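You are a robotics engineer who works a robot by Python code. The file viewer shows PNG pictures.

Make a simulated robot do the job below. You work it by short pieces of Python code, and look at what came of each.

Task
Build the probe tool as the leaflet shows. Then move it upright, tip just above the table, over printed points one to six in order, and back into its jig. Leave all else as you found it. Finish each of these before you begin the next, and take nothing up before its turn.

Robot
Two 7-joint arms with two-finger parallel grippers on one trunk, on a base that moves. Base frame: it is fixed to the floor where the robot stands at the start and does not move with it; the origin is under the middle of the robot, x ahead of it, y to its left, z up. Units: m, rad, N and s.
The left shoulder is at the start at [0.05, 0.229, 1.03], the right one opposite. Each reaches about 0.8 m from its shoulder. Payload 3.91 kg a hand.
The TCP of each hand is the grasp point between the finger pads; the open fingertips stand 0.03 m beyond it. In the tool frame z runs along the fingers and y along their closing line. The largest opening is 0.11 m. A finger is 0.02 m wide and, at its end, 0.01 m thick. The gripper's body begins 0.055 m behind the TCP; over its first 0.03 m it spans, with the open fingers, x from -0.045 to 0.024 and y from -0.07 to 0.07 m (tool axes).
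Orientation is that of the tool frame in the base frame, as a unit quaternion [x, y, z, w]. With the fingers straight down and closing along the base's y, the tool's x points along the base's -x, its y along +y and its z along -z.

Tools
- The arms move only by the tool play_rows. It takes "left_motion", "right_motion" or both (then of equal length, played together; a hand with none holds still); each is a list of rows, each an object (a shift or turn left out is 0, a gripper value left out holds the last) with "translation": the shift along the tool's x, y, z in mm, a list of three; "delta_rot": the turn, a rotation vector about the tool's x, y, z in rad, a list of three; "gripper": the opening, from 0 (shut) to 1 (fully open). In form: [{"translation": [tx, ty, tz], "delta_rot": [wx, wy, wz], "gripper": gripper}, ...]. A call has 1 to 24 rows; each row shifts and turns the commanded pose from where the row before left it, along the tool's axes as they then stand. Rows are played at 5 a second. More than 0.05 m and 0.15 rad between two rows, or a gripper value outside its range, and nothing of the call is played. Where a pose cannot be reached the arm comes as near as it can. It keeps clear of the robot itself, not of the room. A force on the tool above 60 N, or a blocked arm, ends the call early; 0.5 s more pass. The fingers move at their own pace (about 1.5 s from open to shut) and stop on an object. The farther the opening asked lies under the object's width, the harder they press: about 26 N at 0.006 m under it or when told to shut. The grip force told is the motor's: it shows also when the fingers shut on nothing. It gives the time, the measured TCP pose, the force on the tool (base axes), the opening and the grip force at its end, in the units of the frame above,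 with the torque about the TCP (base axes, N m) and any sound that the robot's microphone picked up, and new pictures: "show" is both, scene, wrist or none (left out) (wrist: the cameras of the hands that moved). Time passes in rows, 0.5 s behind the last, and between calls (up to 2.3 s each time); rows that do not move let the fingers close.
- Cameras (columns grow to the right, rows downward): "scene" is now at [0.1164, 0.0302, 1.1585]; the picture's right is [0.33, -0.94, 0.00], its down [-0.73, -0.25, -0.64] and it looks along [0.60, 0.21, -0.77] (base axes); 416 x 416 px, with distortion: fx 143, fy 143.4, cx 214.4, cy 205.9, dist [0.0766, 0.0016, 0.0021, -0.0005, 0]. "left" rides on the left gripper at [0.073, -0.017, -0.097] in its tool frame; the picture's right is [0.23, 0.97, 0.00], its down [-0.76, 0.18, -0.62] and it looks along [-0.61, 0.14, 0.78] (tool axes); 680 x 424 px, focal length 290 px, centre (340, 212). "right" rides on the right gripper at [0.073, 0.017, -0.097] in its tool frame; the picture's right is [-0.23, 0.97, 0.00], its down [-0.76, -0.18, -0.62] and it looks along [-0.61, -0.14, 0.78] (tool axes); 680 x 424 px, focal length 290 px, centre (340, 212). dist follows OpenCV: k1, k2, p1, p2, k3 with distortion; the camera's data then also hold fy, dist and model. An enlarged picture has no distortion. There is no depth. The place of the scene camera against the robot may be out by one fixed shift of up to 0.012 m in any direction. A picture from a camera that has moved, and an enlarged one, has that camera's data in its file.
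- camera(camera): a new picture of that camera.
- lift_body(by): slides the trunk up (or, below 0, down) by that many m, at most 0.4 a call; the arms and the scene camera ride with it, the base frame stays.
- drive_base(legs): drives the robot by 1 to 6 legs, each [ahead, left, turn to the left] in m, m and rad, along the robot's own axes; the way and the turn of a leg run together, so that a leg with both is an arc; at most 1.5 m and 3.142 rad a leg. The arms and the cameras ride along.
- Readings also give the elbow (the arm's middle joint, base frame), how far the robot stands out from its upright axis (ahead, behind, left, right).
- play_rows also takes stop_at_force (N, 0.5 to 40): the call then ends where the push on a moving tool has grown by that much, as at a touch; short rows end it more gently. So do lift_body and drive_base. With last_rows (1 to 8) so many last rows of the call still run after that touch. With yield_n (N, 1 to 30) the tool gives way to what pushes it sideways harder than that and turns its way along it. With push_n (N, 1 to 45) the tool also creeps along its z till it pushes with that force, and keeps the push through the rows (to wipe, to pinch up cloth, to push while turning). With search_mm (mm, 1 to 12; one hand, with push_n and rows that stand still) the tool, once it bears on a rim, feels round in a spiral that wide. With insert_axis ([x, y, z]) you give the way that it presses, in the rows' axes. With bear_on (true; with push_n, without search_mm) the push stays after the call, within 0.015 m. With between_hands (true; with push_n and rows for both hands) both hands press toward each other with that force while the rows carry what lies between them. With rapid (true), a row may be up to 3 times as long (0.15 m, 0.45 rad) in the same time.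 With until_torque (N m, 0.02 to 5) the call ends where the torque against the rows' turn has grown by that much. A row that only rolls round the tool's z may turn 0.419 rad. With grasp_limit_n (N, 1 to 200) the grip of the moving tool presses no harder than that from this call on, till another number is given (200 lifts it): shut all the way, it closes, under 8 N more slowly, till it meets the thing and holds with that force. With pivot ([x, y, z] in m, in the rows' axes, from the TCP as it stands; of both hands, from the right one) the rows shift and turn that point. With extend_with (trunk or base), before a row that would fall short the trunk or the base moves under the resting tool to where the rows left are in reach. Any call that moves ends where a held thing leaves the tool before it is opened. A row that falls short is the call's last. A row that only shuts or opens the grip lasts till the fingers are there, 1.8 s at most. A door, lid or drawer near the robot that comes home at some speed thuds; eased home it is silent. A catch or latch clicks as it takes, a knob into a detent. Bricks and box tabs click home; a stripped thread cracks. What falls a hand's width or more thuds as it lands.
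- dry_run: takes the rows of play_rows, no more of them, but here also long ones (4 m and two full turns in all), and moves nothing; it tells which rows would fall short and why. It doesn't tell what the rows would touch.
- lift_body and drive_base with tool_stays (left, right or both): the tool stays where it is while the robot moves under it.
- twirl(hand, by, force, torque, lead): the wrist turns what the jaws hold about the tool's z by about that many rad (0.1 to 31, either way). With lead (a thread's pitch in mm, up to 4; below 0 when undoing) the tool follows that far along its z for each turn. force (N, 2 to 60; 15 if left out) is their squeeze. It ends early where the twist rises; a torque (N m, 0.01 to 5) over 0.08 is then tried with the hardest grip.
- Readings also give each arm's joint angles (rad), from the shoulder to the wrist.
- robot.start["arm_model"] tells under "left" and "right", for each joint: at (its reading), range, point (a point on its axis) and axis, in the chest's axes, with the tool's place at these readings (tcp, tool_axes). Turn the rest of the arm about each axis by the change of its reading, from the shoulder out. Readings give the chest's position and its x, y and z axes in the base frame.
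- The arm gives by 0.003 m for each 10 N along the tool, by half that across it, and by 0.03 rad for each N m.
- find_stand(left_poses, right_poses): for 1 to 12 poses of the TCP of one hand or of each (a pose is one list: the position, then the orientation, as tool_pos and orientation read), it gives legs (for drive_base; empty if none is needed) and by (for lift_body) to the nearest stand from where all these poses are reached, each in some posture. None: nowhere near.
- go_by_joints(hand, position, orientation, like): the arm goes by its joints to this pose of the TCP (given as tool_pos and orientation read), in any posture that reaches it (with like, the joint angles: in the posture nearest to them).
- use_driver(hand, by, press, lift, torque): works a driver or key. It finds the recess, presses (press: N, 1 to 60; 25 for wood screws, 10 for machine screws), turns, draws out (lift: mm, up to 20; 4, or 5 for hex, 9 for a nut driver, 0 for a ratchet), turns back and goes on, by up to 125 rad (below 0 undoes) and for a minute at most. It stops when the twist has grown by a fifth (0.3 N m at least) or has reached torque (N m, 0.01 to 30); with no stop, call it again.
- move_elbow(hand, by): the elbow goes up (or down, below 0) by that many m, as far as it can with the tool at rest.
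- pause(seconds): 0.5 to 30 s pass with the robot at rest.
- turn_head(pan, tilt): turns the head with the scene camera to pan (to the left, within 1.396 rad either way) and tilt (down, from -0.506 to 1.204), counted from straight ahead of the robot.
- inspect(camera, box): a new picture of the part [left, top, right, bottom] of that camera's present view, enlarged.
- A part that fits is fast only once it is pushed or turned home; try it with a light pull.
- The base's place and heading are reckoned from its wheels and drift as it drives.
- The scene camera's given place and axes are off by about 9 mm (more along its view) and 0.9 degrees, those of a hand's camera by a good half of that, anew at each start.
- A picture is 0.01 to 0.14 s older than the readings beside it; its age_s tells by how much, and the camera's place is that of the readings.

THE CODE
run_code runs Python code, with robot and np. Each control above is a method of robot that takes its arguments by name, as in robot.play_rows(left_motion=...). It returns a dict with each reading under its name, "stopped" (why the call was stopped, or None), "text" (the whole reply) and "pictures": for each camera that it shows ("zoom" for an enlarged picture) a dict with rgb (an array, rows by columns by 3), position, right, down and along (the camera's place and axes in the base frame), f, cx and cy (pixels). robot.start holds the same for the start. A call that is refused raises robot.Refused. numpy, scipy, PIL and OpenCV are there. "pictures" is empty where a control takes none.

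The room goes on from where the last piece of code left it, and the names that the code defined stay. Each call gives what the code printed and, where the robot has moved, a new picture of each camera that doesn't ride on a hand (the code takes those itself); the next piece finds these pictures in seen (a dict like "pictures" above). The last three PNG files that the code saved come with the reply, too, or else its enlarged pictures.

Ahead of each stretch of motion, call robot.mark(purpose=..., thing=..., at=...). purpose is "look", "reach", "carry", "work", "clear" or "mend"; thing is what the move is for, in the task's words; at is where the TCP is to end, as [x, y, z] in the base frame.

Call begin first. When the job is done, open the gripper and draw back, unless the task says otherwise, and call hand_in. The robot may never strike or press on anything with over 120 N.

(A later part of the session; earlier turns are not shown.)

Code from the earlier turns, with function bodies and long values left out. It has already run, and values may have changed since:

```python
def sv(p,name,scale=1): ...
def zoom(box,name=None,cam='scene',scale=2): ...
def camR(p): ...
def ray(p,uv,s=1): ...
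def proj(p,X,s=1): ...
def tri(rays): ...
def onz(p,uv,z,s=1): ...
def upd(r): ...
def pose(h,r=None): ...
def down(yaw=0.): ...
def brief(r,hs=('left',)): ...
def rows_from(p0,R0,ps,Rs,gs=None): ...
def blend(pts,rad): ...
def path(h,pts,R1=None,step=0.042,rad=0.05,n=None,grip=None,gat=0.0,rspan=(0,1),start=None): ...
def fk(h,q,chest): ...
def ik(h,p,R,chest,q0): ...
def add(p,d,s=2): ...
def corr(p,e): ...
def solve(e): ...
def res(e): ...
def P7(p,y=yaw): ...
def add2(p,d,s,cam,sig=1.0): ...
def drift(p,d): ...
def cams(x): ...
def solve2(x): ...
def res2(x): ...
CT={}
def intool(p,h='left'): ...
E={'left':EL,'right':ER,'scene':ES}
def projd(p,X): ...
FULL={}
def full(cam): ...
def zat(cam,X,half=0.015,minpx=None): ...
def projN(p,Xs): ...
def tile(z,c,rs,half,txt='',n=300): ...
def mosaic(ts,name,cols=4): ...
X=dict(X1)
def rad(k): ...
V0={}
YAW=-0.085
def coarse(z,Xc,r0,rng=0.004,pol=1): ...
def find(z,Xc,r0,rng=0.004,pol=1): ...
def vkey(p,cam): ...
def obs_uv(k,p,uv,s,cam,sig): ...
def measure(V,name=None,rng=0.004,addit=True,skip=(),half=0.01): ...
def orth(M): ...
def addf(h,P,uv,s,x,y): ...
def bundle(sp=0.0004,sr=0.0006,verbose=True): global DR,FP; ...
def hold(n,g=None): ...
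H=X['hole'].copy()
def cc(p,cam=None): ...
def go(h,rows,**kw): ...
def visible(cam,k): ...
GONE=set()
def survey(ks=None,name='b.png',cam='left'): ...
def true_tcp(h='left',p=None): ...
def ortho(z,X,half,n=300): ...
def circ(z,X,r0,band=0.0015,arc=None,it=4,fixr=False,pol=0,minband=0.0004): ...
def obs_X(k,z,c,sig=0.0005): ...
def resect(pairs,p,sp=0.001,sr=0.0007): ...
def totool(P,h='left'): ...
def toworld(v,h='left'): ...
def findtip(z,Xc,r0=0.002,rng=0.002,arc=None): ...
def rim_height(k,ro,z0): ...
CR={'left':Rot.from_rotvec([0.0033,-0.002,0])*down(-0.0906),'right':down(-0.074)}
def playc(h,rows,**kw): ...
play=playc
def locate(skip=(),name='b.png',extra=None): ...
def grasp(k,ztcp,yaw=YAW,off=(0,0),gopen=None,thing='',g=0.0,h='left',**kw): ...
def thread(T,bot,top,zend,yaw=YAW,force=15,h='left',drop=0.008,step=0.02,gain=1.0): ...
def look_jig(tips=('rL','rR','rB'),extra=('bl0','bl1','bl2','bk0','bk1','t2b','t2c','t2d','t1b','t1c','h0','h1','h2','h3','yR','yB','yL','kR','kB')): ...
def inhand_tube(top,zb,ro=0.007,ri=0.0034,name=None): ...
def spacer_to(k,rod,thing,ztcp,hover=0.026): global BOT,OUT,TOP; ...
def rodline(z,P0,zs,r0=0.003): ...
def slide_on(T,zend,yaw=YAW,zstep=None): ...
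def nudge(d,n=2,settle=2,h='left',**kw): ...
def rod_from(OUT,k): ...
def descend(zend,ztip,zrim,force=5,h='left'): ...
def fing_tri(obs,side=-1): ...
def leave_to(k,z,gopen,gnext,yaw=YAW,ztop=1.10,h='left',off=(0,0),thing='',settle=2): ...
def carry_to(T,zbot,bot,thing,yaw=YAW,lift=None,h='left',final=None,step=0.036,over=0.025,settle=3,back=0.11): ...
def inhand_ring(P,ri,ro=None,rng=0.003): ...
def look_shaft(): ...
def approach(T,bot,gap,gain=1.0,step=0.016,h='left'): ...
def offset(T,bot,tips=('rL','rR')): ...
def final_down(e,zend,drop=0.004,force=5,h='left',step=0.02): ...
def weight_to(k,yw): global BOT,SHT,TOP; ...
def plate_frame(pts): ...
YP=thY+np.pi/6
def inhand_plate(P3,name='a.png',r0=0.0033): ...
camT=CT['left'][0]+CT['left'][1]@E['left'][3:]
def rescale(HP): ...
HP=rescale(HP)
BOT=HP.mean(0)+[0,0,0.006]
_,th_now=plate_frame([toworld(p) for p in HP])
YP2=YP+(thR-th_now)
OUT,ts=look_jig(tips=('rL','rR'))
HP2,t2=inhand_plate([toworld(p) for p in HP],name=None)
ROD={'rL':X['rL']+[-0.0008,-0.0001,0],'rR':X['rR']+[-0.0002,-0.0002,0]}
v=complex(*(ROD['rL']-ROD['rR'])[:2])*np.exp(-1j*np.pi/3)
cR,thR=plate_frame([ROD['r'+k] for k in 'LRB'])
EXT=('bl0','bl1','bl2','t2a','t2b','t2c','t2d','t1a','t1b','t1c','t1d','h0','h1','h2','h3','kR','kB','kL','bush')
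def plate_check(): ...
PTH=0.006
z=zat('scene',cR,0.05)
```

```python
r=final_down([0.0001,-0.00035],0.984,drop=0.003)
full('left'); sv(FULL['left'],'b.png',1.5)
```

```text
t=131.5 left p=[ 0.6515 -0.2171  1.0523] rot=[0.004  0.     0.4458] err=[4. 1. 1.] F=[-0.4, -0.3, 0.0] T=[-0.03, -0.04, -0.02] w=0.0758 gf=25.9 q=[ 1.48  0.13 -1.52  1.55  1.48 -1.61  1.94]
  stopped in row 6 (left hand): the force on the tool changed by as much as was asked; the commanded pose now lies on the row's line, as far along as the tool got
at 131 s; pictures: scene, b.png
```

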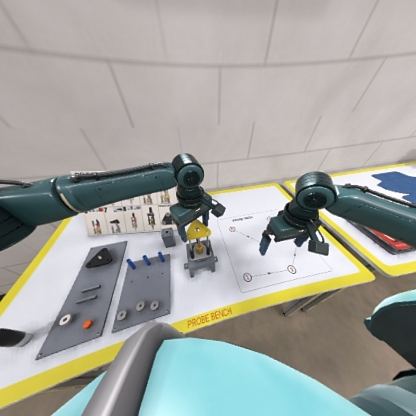

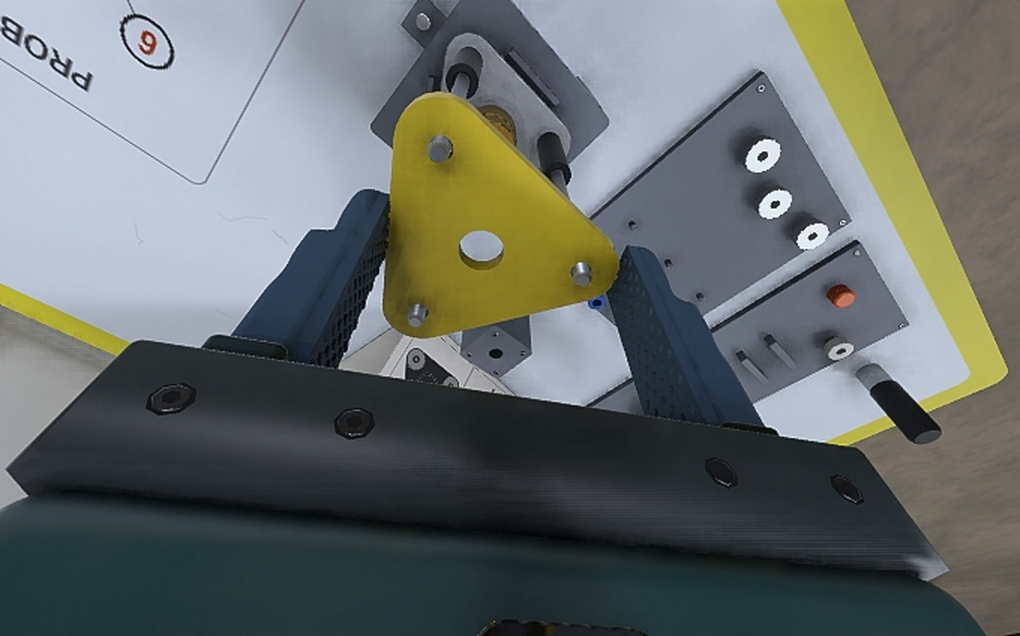

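```python
def tips_vs_holes(name='a.png'):
    look_jig(tips=(),extra=EXT); ts=[];T_=[]
    for k,p in zip('LRB',HP):
        z=zat('left',ROD['r'+k],0.008); c,rr,e,q=findtip(z,ROD['r'+k],0.002,rng=0.0015); T_.append(c)
        w=toworld(p); o=cc(z)['position']; a=np.arctan2(o[1]-w[1],o[0]-w[0]); c2,r2,e2,q2=circ(z,w,0.00339,band=0.0003,arc=(a-1.4,a+1.4),fixr=True,it=2)
        ts+=[tile(z,c,[rr],0.006,f'{k} q{q:.2f}',n=260),tile(z,c2,[r2],0.006,f'hole q{q2:.2f} {((c2-w)[:2]*1000).round(2)}',n=260)]
    T_=np.array(T_); o=cc(FULL['left'])['position']; s=0.034*3**.5/np.mean([np.linalg.norm(T_[i]-T_[i-1]) for i in range(3)]); T_=o+(T_-o)*s
    W=[toworld(p+[0,0,PTH]) for p in HP]; c,th=plate_frame(W); c2,th2=plate_frame(T_); mosaic(ts,name,6)
    print('scale',s,'holes - tips',((np.array(W)-T_)*1000).round(2).tolist(),'centre',((c-c2)*1000).round(2),'turn',round(th-th2,4)); return c-c2,th-th2
e,dth=tips_vs_holes()
```

```text
resect ['bl2', 't2a', 't2b', 't1a', 't1b', 'h0', 'h1'] (array([ 0.05,  0.2 , -0.04, -1.25,  0.9 , -1.06]), np.float64(0.8))
true [ 0.6506 -0.2177  1.0518] [ 0.001  -0.004   0.4457]
scale 1.0008301070802519 holes - tips [[0.46, 0.59, -13.11], [0.46, 0.57, -13.13], [0.44, 0.57, -12.98]] centre [  0.45   0.58 -13.07] turn -0.0002
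at 131 s; pictures: a.png
```

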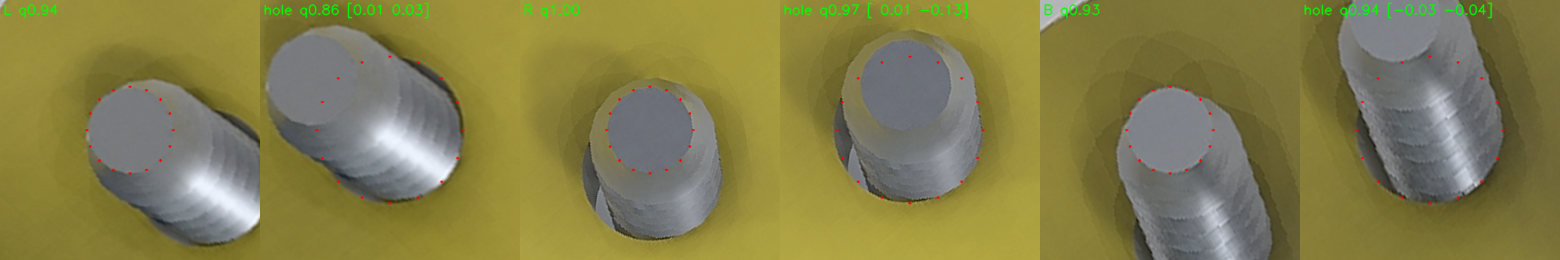

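```python
r=nudge([-0.00035,-0.00045,0.0002],n=3,settle=1)
e,dth=tips_vs_holes()
```

```text
t=132.3 left p=[ 0.651  -0.2184  1.052 ] rot=[0.004  0.     0.4458] err=[4. 1. 1.] F=[0.7, -0.2, 0.1] T=[-0.01, 0.01, 0.01] w=0.0758 gf=26.1 q=[ 1.48  0.12 -1.52  1.55  1.48 -1.61  1.94]
resect ['bl2', 't2a', 't2b', 't1a', 't1b', 'h1'] (array([ 0.21, -0.01, -0.17, -0.3 ,  1.45, -0.16]), np.float64(1.1))
true [ 0.6509 -0.2185  1.0518] [ 0.0012 -0.0012  0.4462]
scale 1.000667895232349 holes - tips [[0.11, -0.39, -13.19], [0.04, -0.39, -13.17], [0.07, -0.39, -13.18]] centre [  0.07  -0.39 -13.18] turn -0.0005
at 132 s; pictures: scene, a.png
```

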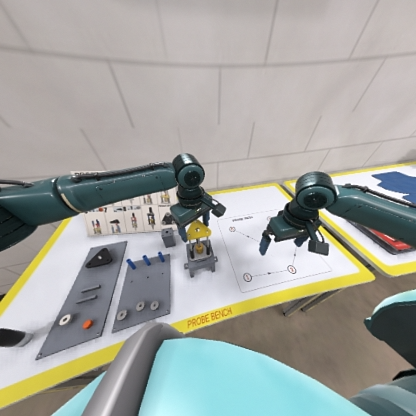

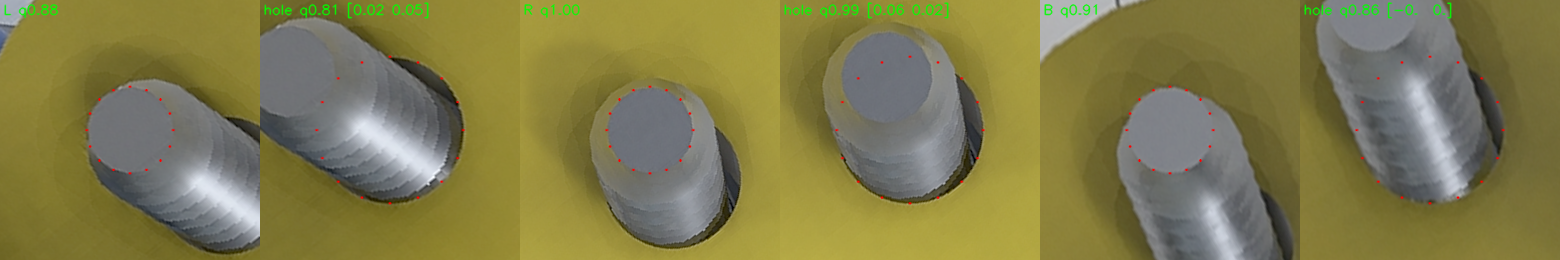

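```python
r=final_down([0.0,-0.00017],0.984,drop=0.001,force=7)
full('left'); sv(FULL['left'],'b.png',1.5)
```

```text
t=136.1 left p=[ 0.6525 -0.2183  0.9836] rot=[ 0.0061 -0.002   0.4458] err=[ 6. -1.  1.] F=[0.1, 1.7, 0.8] T=[0.01, -0.01, 0.03] w=0.0758 gf=25.5 q=[ 1.37  0.11 -1.6   1.51  1.37 -1.51  1.92]
at 136 s; pictures: scene, b.png
```

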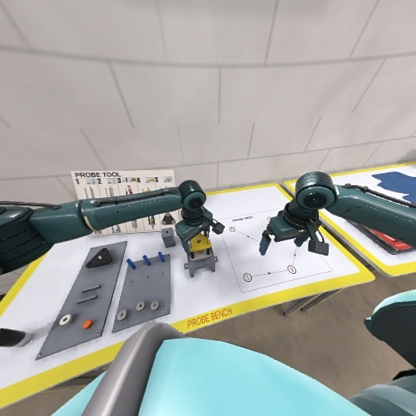

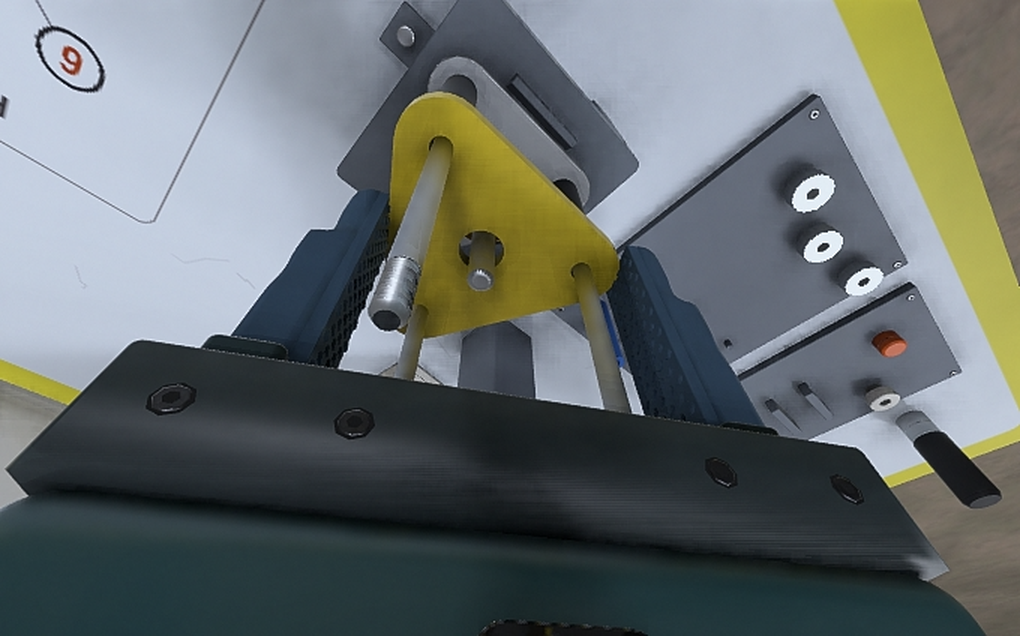

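```python
off=0.002*np.array([np.cos(YAW),np.sin(YAW)])
r=leave_to('bush',0.895,0.80,0.34,off=off,thing='yellow plate')
locate(name=None); sv(FULL['left'],'a.png',1.5)
z=zat('left',X['bush']-[0,0,0.008],0.025); sv(z,'b.png',1.5); ZB=z
full('scene');z=zat('scene',H+[0,0,0.05],0.07); sv(z,'c.png',2)
```

```text
t=140.7 left p=[0.6181 0.2015 0.8956] rot=[ 0.002 -0.006 -0.08 ] err=[ 2. -6.  5.] F=[0.8, 0.2, 0.4] T=[-0.01, -0.01, -0.01] w=0.0377 gf=0.2 q=[ 1.09  1.32 -1.61  1.93  1.26 -1.14  0.67]
['t1a', 'bush'] (array([ 0.1 ,  0.04,  0.14, -0.68,  2.2 ,  0.51]), np.float64(0.4))
true [0.6162 0.2011 0.8959] [-0.0007 -0.0058 -0.0806]
at 141 s; pictures: scene, a.png, b.png, c.png
```

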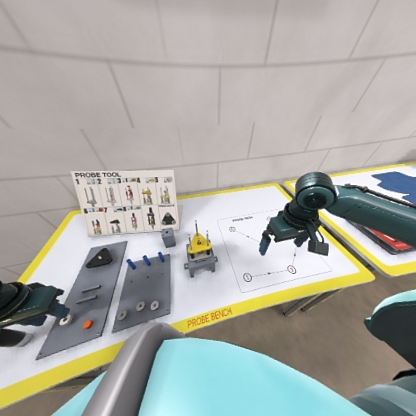

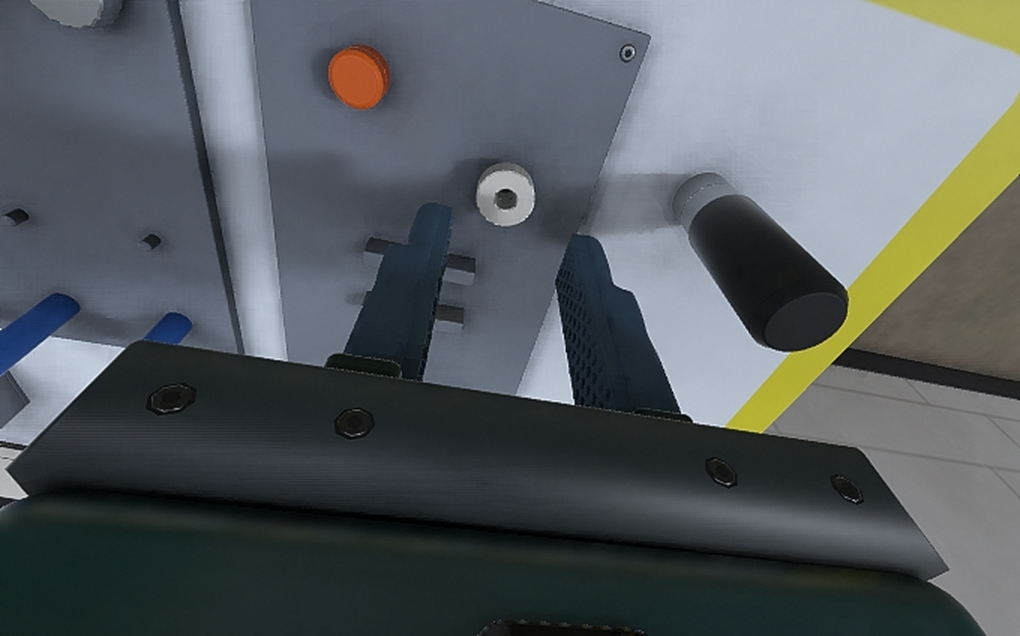

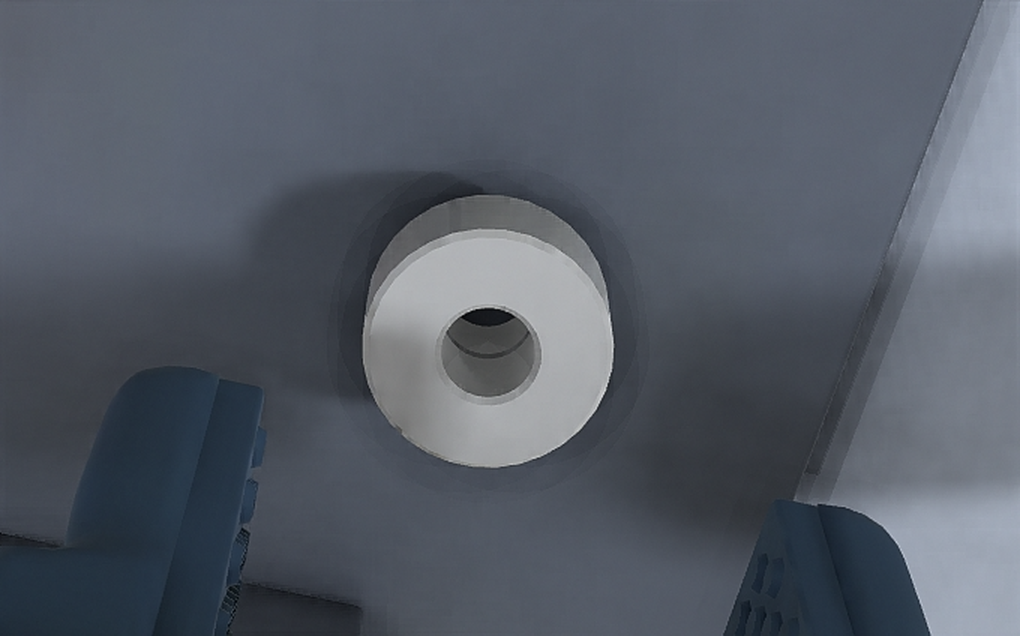

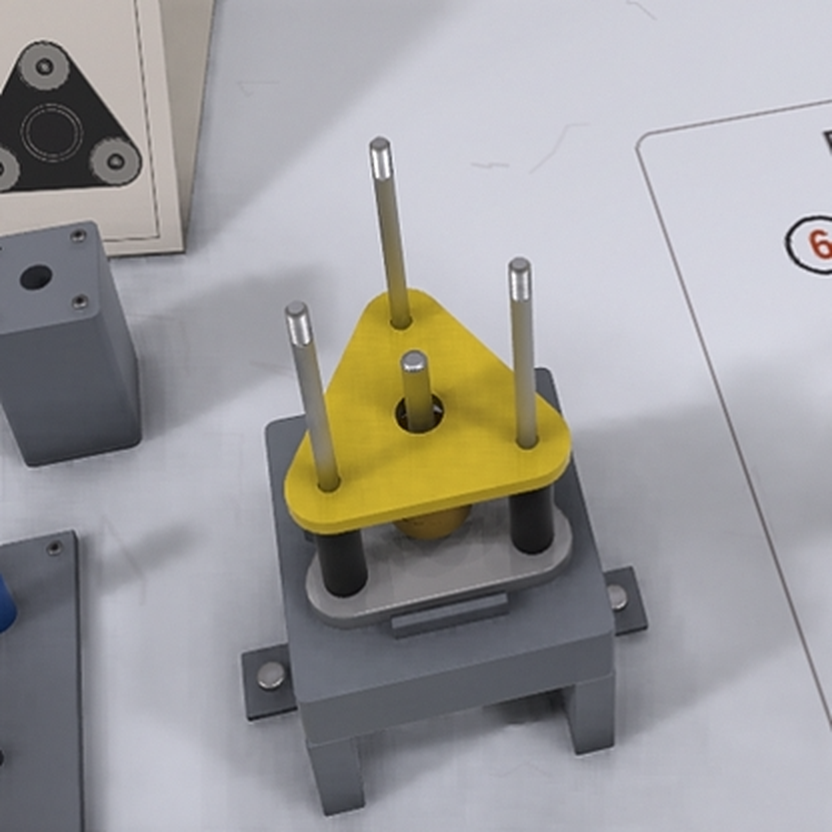

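```python
def z_on_axis(p,uv,P,s=2):
    o,d=ray(cc(p),uv,s); t=np.dot(np.array(P[:2])-o[:2],d[:2])/np.dot(d[:2],d[:2]); return (o+d*t)
print('tips',[z_on_axis(z,uv,ROD[k])[2].round(4) for k,uv in(('rL',(296,308)),('rR',(519,263)),('rB',(380,143)))])
print('plate',[z_on_axis(z,uv,P)[2].round(4) for P,uv in((cR,(419,411)),(ROD['rL'],(328,483)),(ROD['rR'],(527,440)),(ROD['rB'],(401,322)))])
c,rr,e,q=circ(ZB,X['bush'],0.012,band=0.001,arc=(-1.6,1.6)); print('flange radius',rr,q,c)
rim_height('bush',rr,0.816)
```

```text
tips [np.float64(1.033), np.float64(1.0335), np.float64(1.0329)]
plate [np.float64(0.9491), np.float64(0.9484), np.float64(0.9483), np.float64(0.9481)]
flange radius 0.01201443031878002 0.9857142857142858 [0.6177 0.2008 0.8249]
bush rim z 0.8157498551734843 lateral [ 0.0184 -0.121 ] 1.0
at 141 s; pictures: 786_zoom.png
```

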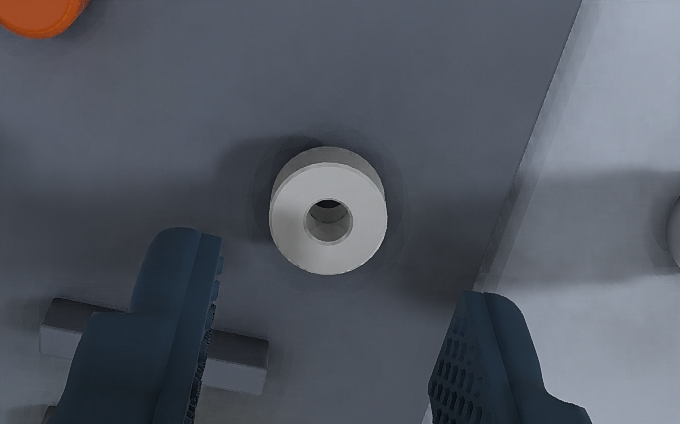

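```python
for k in ROD: X[k]=ROD[k].copy()
X['st'][:2]=cR[:2]
r=grasp('bush',0.8495,off=0.003*np.array([np.cos(YAW),np.sin(YAW)]),thing='white bushing')
assert 0.021<r['left_grip_width']<0.025
GONE.add('bush'); locate(name=None); TOP,t1=inhand_ring(X['bush'],0.00445,0.012); BOT=TOP+[0,0,0.0182]
r=carry_to(X['st'],1.042,BOT,'white bushing',final=0.983,lift=1.0,settle=1,back=0.14)
SHT,q,c0,ts=look_shaft(); a,t2=inhand_ring(toworld(TOP),0.00445,0.012)
z=zat('left',[cR[0],cR[1],0.949],0.012); PH,rr,e,q=circ(z,[c0[0],c0[1],0.949],0.0073,band=0.001,arc=(np.pi-2,np.pi+2)); print('plate hole',PH,rr,q)
mosaic(ts+t1+t2+[tile(z,PH,[rr],0.012,n=260)],'a.png',6)
print('bush - shaft',(toworld(BOT)-SHT)*1000); sv(FULL['left'],'b.png',1.5)
```

```text
t=142.4 left p=[0.6213 0.2004 0.8519] rot=[ 0.002 -0.004 -0.08 ] err=[ 2. -4.  5.] F=[0.1, 0.4, 0.3] T=[0.0, -0.01, -0.01] w=0.0227 gf=25.8 q=[ 1.05  1.24 -1.68  1.82  1.22 -1.04  0.68]
['t1a'] (array([ 0.05,  0.02,  0.01, -0.32,  0.68,  0.2 ]), np.float64(0.1))
true [0.6206 0.1999 0.8515] [ 0.0014 -0.004  -0.0807]
in hand [ 2.5378  0.0741 26.6236] 4.54 0.7666666666666667
t=146.8 left p=[ 0.6589 -0.2259  1.0845] rot=[ 0.002 -0.004 -0.08 ] err=[ 2. -4.  5.] F=[0.0, -0.1, 0.0] T=[0.02, -0.01, 0.02] w=0.0224 gf=25.9 q=[ 1.53  0.09 -1.49  1.5   1.52 -1.65  1.39]
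resect ['bl0', 'bl1', 'bl2', 't2c', 't2d', 't1c', 'h0', 'h3', 'kR'] (array([-0.04,  0.25,  0.09, -0.56,  0.17, -0.08]), np.float64(0.7))
rL 0.84 seen - model [ 0.11 -0.31  0.  ]
rR 0.99 seen - model [ 0.05 -0.1   0.  ]
true [ 0.6587 -0.2269  1.0848] [ 0.0008 -0.0039 -0.0811]
scale 0.9967 turn -0.0013
shaft top [ 0.6542 -0.2261  0.9783] 0.7666666666666667 rod centre [ 0.6552 -0.2258  0.9783]
in hand [ 2.5042  0.0761 26.6237] 4.5 0.8333333333333334
plate hole [ 0.6549 -0.2257  0.949 ] 0.007322939040761054 0.9857142857142858
bush - shaft [ 2.1024 -0.55   61.7141]
at 147 s; pictures: scene, a.png, b.png
```

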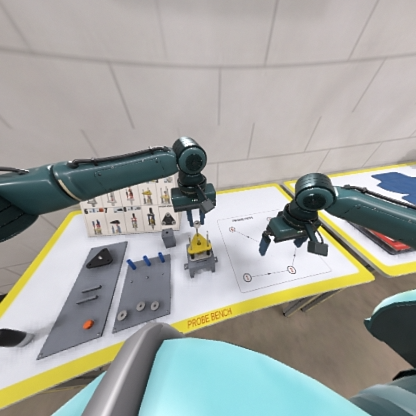

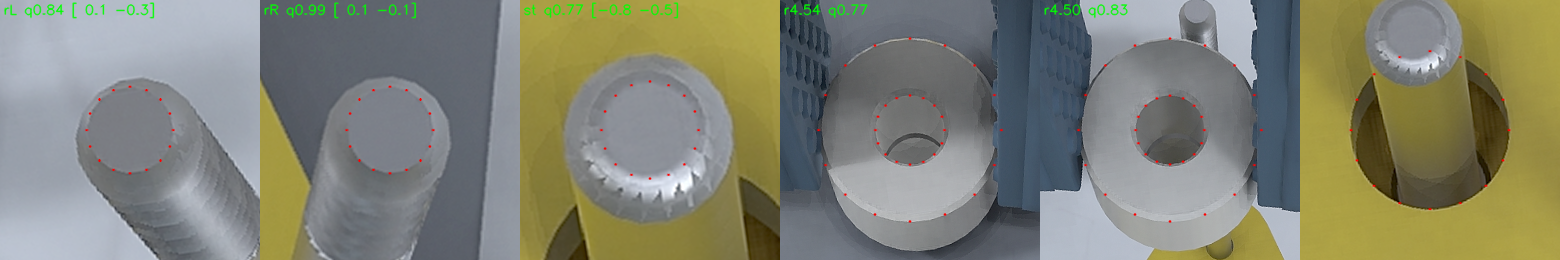

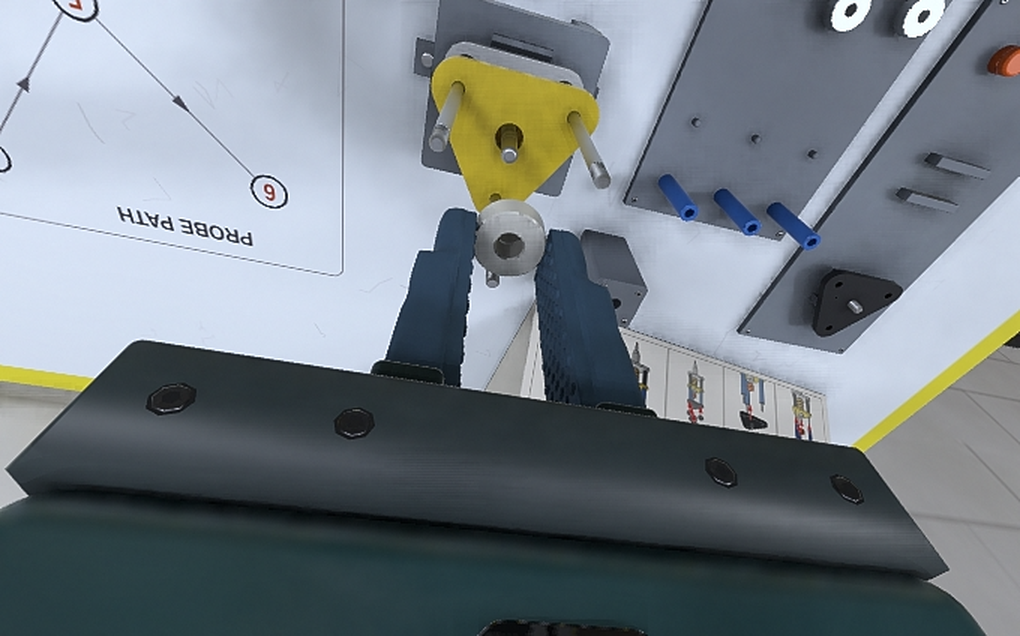

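```python
T=np.array([0.6547,-0.2258,SHT[2]])
r=approach(T,BOT,0.005,gain=0.45,step=0.012); e,OUT,ts=offset(T,BOT)
assert np.linalg.norm(e[:2])<0.003
r=final_down(e*0.55,0.983,drop=0.003)
full('left'); sv(FULL['left'],'b.png',1.5)
full('scene');z=zat('scene',[cR[0],cR[1],0.96],0.03); sv(z,'c.png',2)
```

```text
correction [ -0.73   0.37 -56.71]
t=148.5 left p=[ 0.6583 -0.2258  1.0273] rot=[ 0.002 -0.004 -0.08 ] err=[ 2. -4.  5.] F=[-0.4, -1.1, 0.6] T=[0.01, 0.03, -0.02] w=0.0224 gf=25.9 q=[ 1.44  0.09 -1.55  1.49  1.43 -1.57  1.38]
resect ['bl0', 'bl1', 'bl2', 't2c', 't2d', 't1c', 'h0', 'kR', 'kB'] (array([-0.27,  0.47, -0.1 , -0.42,  0.71, -0.48]), np.float64(1.3))
rL 0.92 seen - model [-0.22 -0.57  0.  ]
rR 0.9 seen - model [-0.21 -0.17  0.  ]
true [ 0.6586 -0.2262  1.027 ] [ 0.0015 -0.005  -0.0802]
offset mm [ 1.6  -0.11  3.89]
t=151.3 left p=[ 0.6578 -0.2245  0.9916] rot=[ 0.002 -0.006 -0.08 ] err=[ 2. -6.  5.] F=[0.3, -0.4, 1.9] T=[0.01, 0.01, 0.03] w=0.0224 gf=26.0 q=[ 1.38  0.09 -1.59  1.47  1.38 -1.52  1.38]
  stopped in row 6 (left hand): the force on the tool changed by as much as was asked; the commanded pose now lies on the row's line, as far along as the tool got
at 151 s; pictures: scene, b.png, c.png
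```

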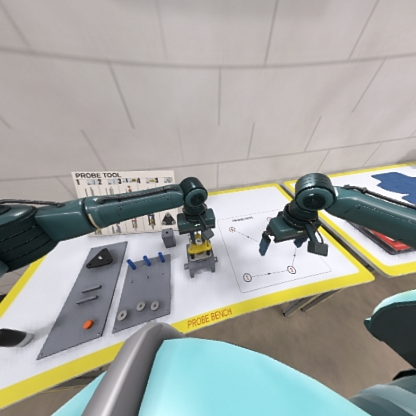

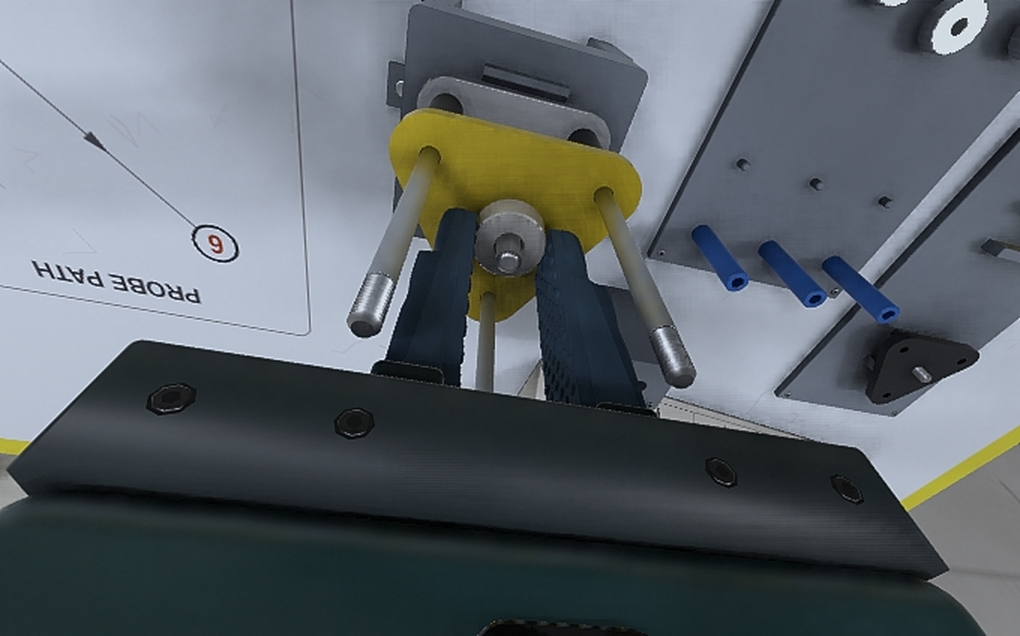

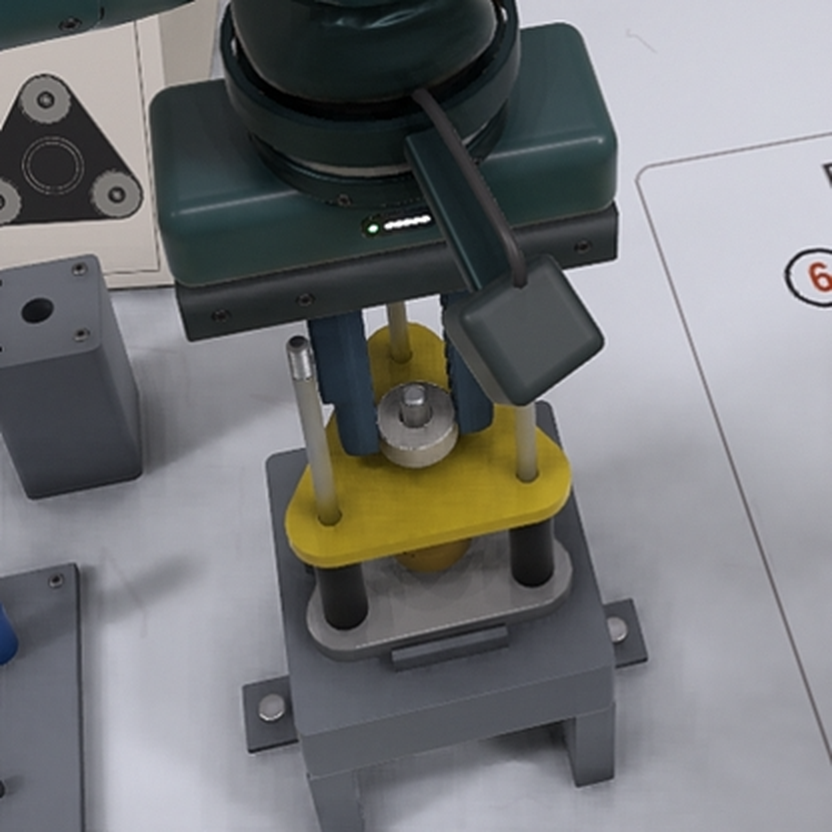

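```python
OUT,ts=look_jig(tips=('rL','rR'))
P0=toworld(TOP); z=zat('left',P0,0.02); sv(z,'b.png',1.5)
c,rr,e,q=circ(z,P0,0.012,band=0.001,arc=(-1.2,1.2)); c1,r1,e1,q1=circ(z,P0,0.00445,band=0.0006,arc=(np.pi-1.5,np.pi+1.5),fixr=True)
c2,r2,e2,q2=circ(z,P0-[0,0,0.0092],0.012,band=0.001,arc=(np.pi-1,np.pi+1),fixr=True)
print('expected',P0,'outer',c,rr,q,'bore',c1,q1,'lower rim',c2,q2)
zs=zat('left',X['st'],0.008); cs,rs,es,qs=findtip(zs,X['st'],0.00225); print('shaft',cs,qs,'rod centre',rod_from(OUT,'st'))
mosaic(ts+[tile(z,c,[rr],0.015,n=260),tile(z,c1,[r1],0.008,n=260),tile(zs,cs,[rs],0.006,n=260)],'a.png',5)
```

```text
resect ['bl0', 'bl1', 'bl2', 't2c', 't2d', 'kR'] (array([ 0.11,  0.04, -0.02, -0.5 ,  0.21,  0.8 ]), np.float64(0.7))
rR 0.94 seen - model [ 0.19 -0.04  0.  ]
true [ 0.6572 -0.2255  0.9917] [-0.0005 -0.0051 -0.0809]
expected [ 0.6549 -0.2252  0.965 ] outer [ 0.6556 -0.2252  0.965 ] 0.011434143820712995 0.8857142857142857 bore [ 0.6546 -0.2254  0.965 ] 0.6857142857142857 lower rim [ 0.6549 -0.2252  0.9558] 1.0
shaft [ 0.6533 -0.2259  0.9783] 0.7888888888888889 rod centre [ 0.6552 -0.2256  0.9783]
at 151 s; pictures: b.png, a.png
```

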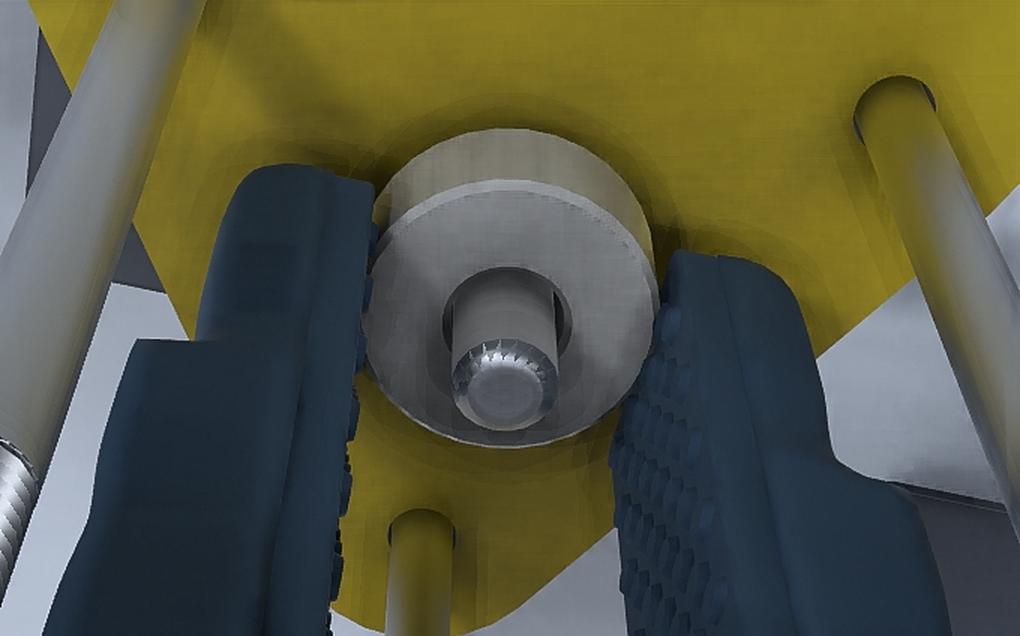

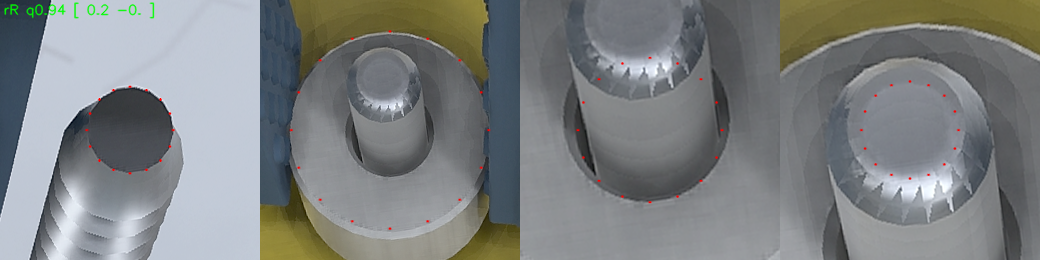

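```python
robot.mark(purpose='work',thing='white bushing',at=[0.657,-0.2255,0.985])
r=play('left',hold(6),push_n=9,search_mm=1.5)
OUT,ts=look_jig(tips=('rR',)); P0=toworld(TOP); z=zat('left',P0,0.02); sv(z,'b.png',1.5)
c2,r2,e2,q2=circ(z,P0-[0,0,0.0092],0.012,band=0.001,arc=(np.pi-1,np.pi+1),fixr=True); print(P0,c2,q2)
full('scene');z=zat('scene',[cR[0],cR[1],0.96],0.03); sv(z,'c.png',2)
```

```text
t=156.5 left p=[ 0.6561 -0.2252  0.9837] rot=[ 0.002 -0.004 -0.08 ] err=[ 2. -4.  5.] F=[1.0, 0.3, -1.0] T=[0.04, 0.0, -0.01] w=0.0224 gf=25.9 q=[ 1.36  0.09 -1.59  1.46  1.36 -1.51  1.37]
  the left tool went since the first touch: [-0.0004, -0.0005, -0.008]
  stopped in row 6 (left hand): it sank and bears again, or is held from two sides; the commanded pose is now the measured one
resect ['bl1', 'bl2', 't2c', 't2d', 'kR'] (array([-0.18, -0.03, -0.08,  0.52,  0.44,  0.32]), np.float64(0.9))
true [ 0.6568 -0.2263  0.9836] [ 0.0006 -0.0046 -0.081 ]
[ 0.6544 -0.226   0.9569] [ 0.6545 -0.2259  0.9477] 0.9857142857142858
at 156 s; pictures: scene, b.png, c.png
```

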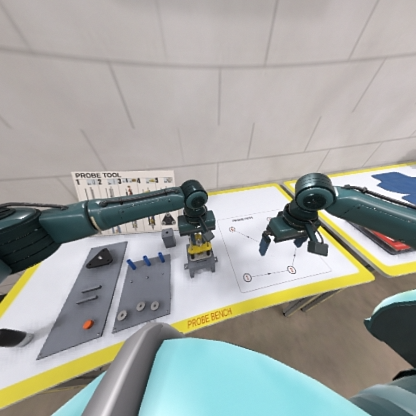

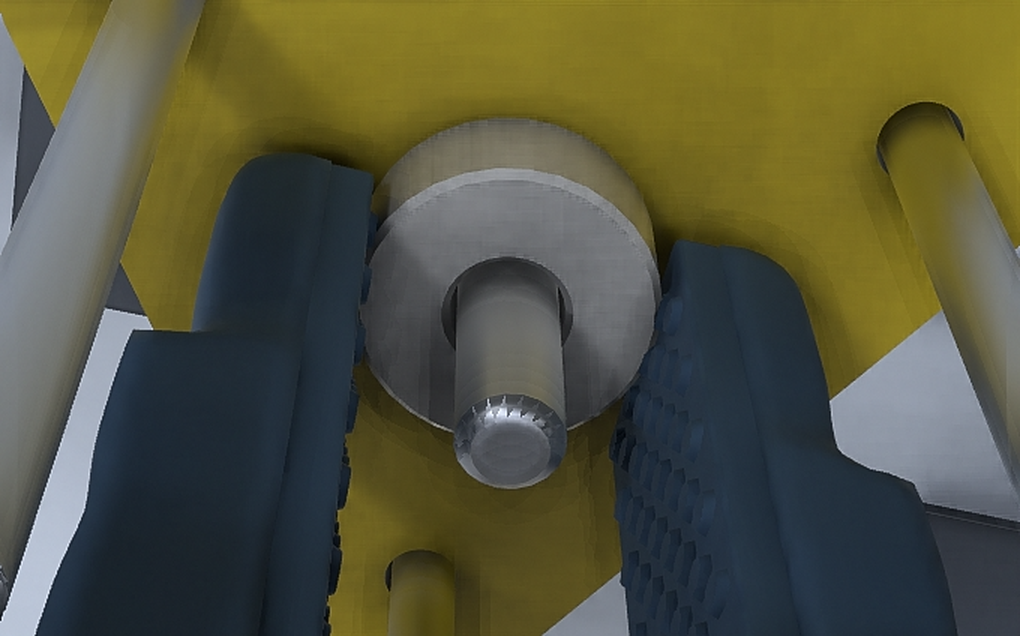

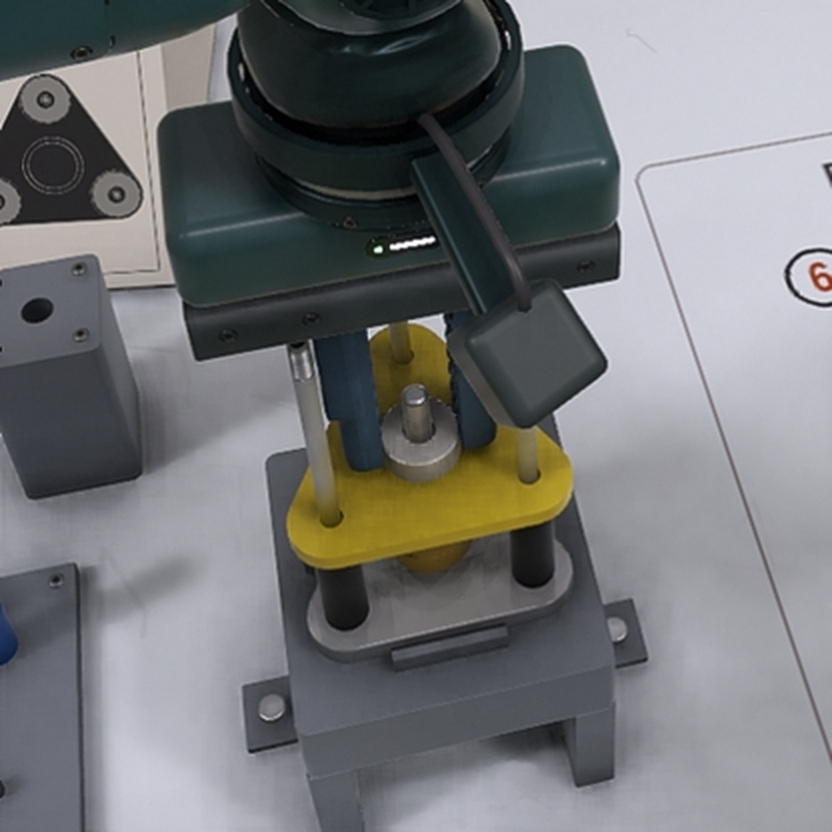

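```python
CR['left']=pose('left')[1]
off=0.002*np.array([np.cos(YAW),np.sin(YAW)])
r=leave_to('cap',0.89,0.27,0.29,off=off,thing='white bushing')
locate(name=None); sv(FULL['left'],'a.png',1.5)
ZC=zat('left',X['cap']-[0,0,0.005],0.018)
c,rr,e,q=circ(ZC,X['cap']-[0,0,0.001],0.009,band=0.002,arc=(-1.5,1.5)); print(c,rr,q)
c0,rr0,e,q0=circ(V0['cap'],X['cap']-[0,0,0.001],0.009,band=0.002,arc=(-0.3,2.7)); print(c0,rr0,q0)
mosaic([tile(ZC,c,[rr],0.016,n=450),tile(V0['cap'],c0,[rr0],0.016,n=450)],'b.png')
def rayX(z,c): o=cc(z)['position']; return o,(c-o)/np.linalg.norm(c-o)
print(tri([rayX(ZC,c),rayX(V0['cap'],c0)]))
full('scene');z=zat('scene',H+[0,0,0.07],0.06); sv(z,'c.png',2)
```

```text
t=160.8 left p=[0.5873 0.14   0.8871] rot=[-0.002  0.    -0.082] err=[-2.  0.  3.] F=[0.1, 0.2, 0.3] T=[0.02, -0.04, 0.0] w=0.0317 gf=0.0 q=[ 1.06  1.24 -1.65  2.07  1.13 -1.17  0.92]
['t2a', 't1a', 't1b'] (array([-0.09,  0.1 ,  0.25, -1.09, -0.29, -0.31]), np.float64(0.5))
true [0.586  0.14   0.8875] [-0.0018  0.0012 -0.0821]
[0.583  0.1422 0.8212] 0.009460065499029892 0.9428571428571428
[0.5834 0.1419 0.8212] 0.009343338779432754 0.8571428571428571
(array([0.5835, 0.1423, 0.8204]), [0.13630633697356948, 0.13630633697359512])
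at 161 s; pictures: scene, a.png, b.png, c.png
```

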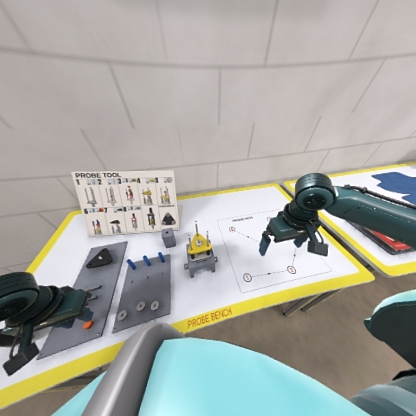

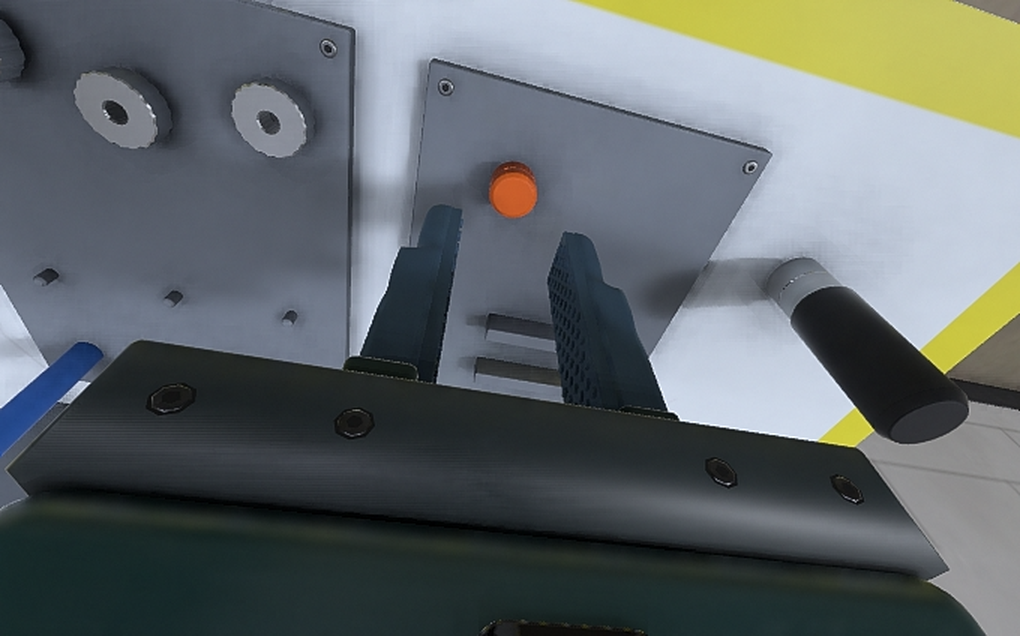

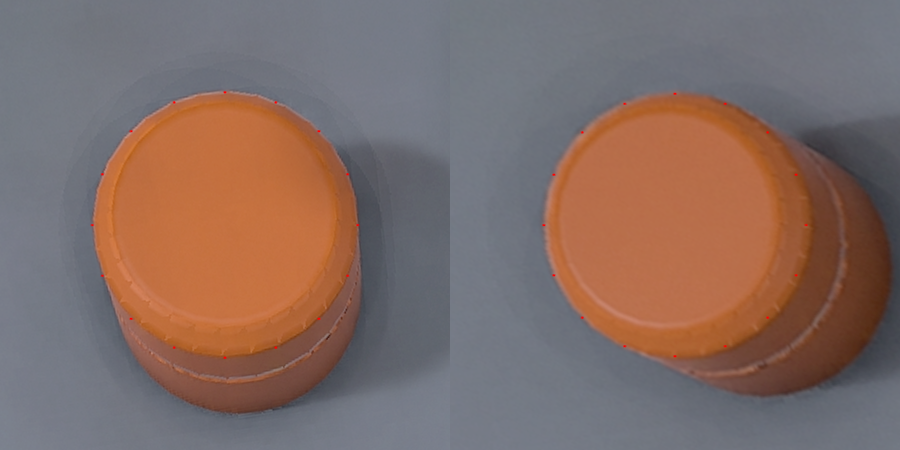

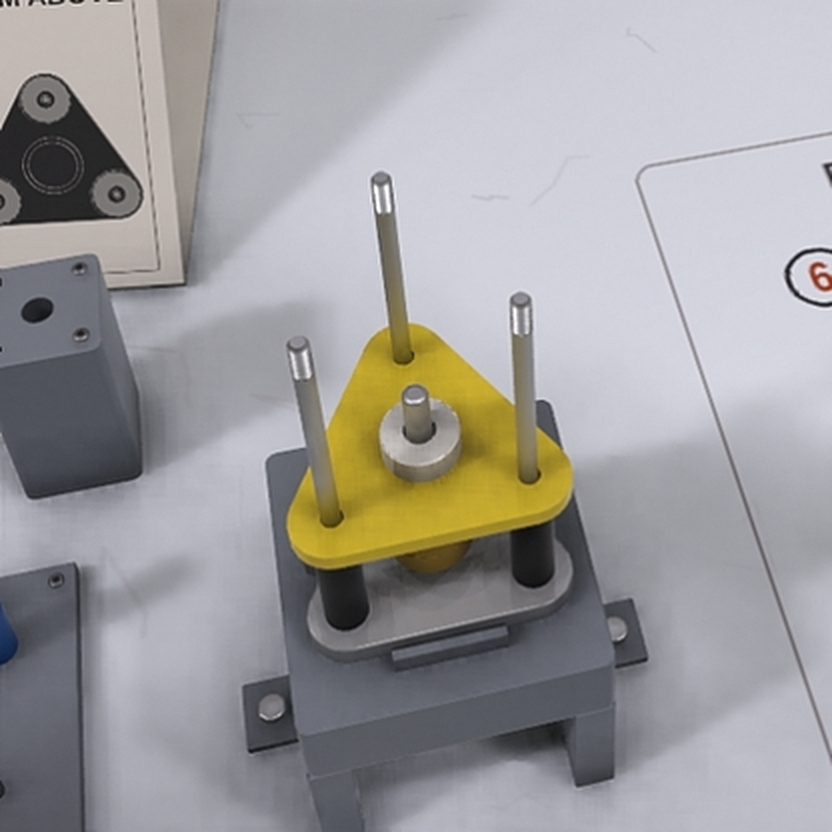

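```python
X['cap']=np.array([0.5834,0.1423,0.8205]); zr=rim_height('cap',0.0095,0.807)
r=grasp('cap',0.8405,off=0.002*np.array([np.cos(YAW),np.sin(YAW)]),thing='orange cap')
assert 0.016<r['left_grip_width']<0.021
locate(name=None)
def inhand_cap(P,hh):
    z=zat('left',P,0.02); c,rr,e,q=circ(z,P,0.0095,band=0.002,arc=(-1.0,1.0),fixr=True); c2,r2,e2,q2=circ(z,P-[0,0,hh],0.0095,band=0.002,arc=(np.pi-1,np.pi+1),fixr=True)
    a,b=totool(c),totool(c2); print('in hand',a*1000,b*1000,q,q2); return a,b,[tile(z,c,[rr],0.014,n=260),tile(z,c2,[r2],0.014,n=260)]
CH=X['cap'][2]-zr; TOP,BOT,t1=inhand_cap(X['cap'],CH)
r=carry_to(X['st'],1.042,BOT,'orange cap',final=1.0,lift=0.98,settle=1,back=0.14)
SHT,q,c0,ts=look_shaft(); a,b,t2=inhand_cap(toworld(TOP),CH); mosaic(ts+t1+t2,'a.png',4)
print('cap - shaft',(toworld(BOT)-SHT)*1000); sv(FULL['left'],'b.png',1.5)
```

```text
cap rim z 0.8081621537145978 lateral [ 0.0366 -0.1869] 1.0
t=162.5 left p=[0.5851 0.1423 0.8409] rot=[-0.002  0.002 -0.09 ] err=[-2.  2. -5.] F=[0.7, 0.4, 1.9] T=[-0.01, 0.01, 0.0] w=0.0177 gf=26.5 q=[ 0.98  1.17 -1.68  1.96  1.06 -1.08  0.92]
['t2a', 't1a', 't1b'] (array([ 0.04,  0.04, -0.05, -0.4 ,  0.29, -1.05]), np.float64(0.4))
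true [0.5843 0.142  0.8415] [-0.0029 -0.0008 -0.0903]
in hand [ 1.5516  0.1266 20.9608] [ 0.8942 -0.093  33.3   ] 0.6857142857142857 0.7857142857142857
t=166.6 left p=[ 0.657  -0.2241  1.0775] rot=[ 0.    0.   -0.09] err=[-0.  0. -5.] F=[-0.3, 0.2, -0.2] T=[0.05, 0.0, -0.02] w=0.0175 gf=26.1 q=[ 1.49  0.1  -1.46  1.51  1.48 -1.66  1.38]
resect ['bl0', 'bl1', 'bl2', 't2c', 't2d', 'h0', 'h1', 'h3', 'kR', 'kB'] (array([ 0.37,  0.02, -0.29, -0.33, -0.6 ,  0.52]), np.float64(0.6))
rL 0.81 seen - model [-0.06 -0.28  0.  ]
rR 0.94 seen - model [-0.12 -0.23  0.  ]
true [ 0.6566 -0.2244  1.0771] [-0.0022  0.0008 -0.0902]
scale 0.9992 turn -0.0011
shaft top [ 0.654  -0.2261  0.9783] 0.8555555555555555 rod centre [ 0.6549 -0.2258  0.9783]
in hand [ 1.5812  0.2073 20.9607] [ 0.8361 -0.0825 33.2987] 0.7142857142857143 1.0
cap - shaft [ 1.72    1.5672 65.5605]
at 167 s; pictures: scene, a.png, b.png
```

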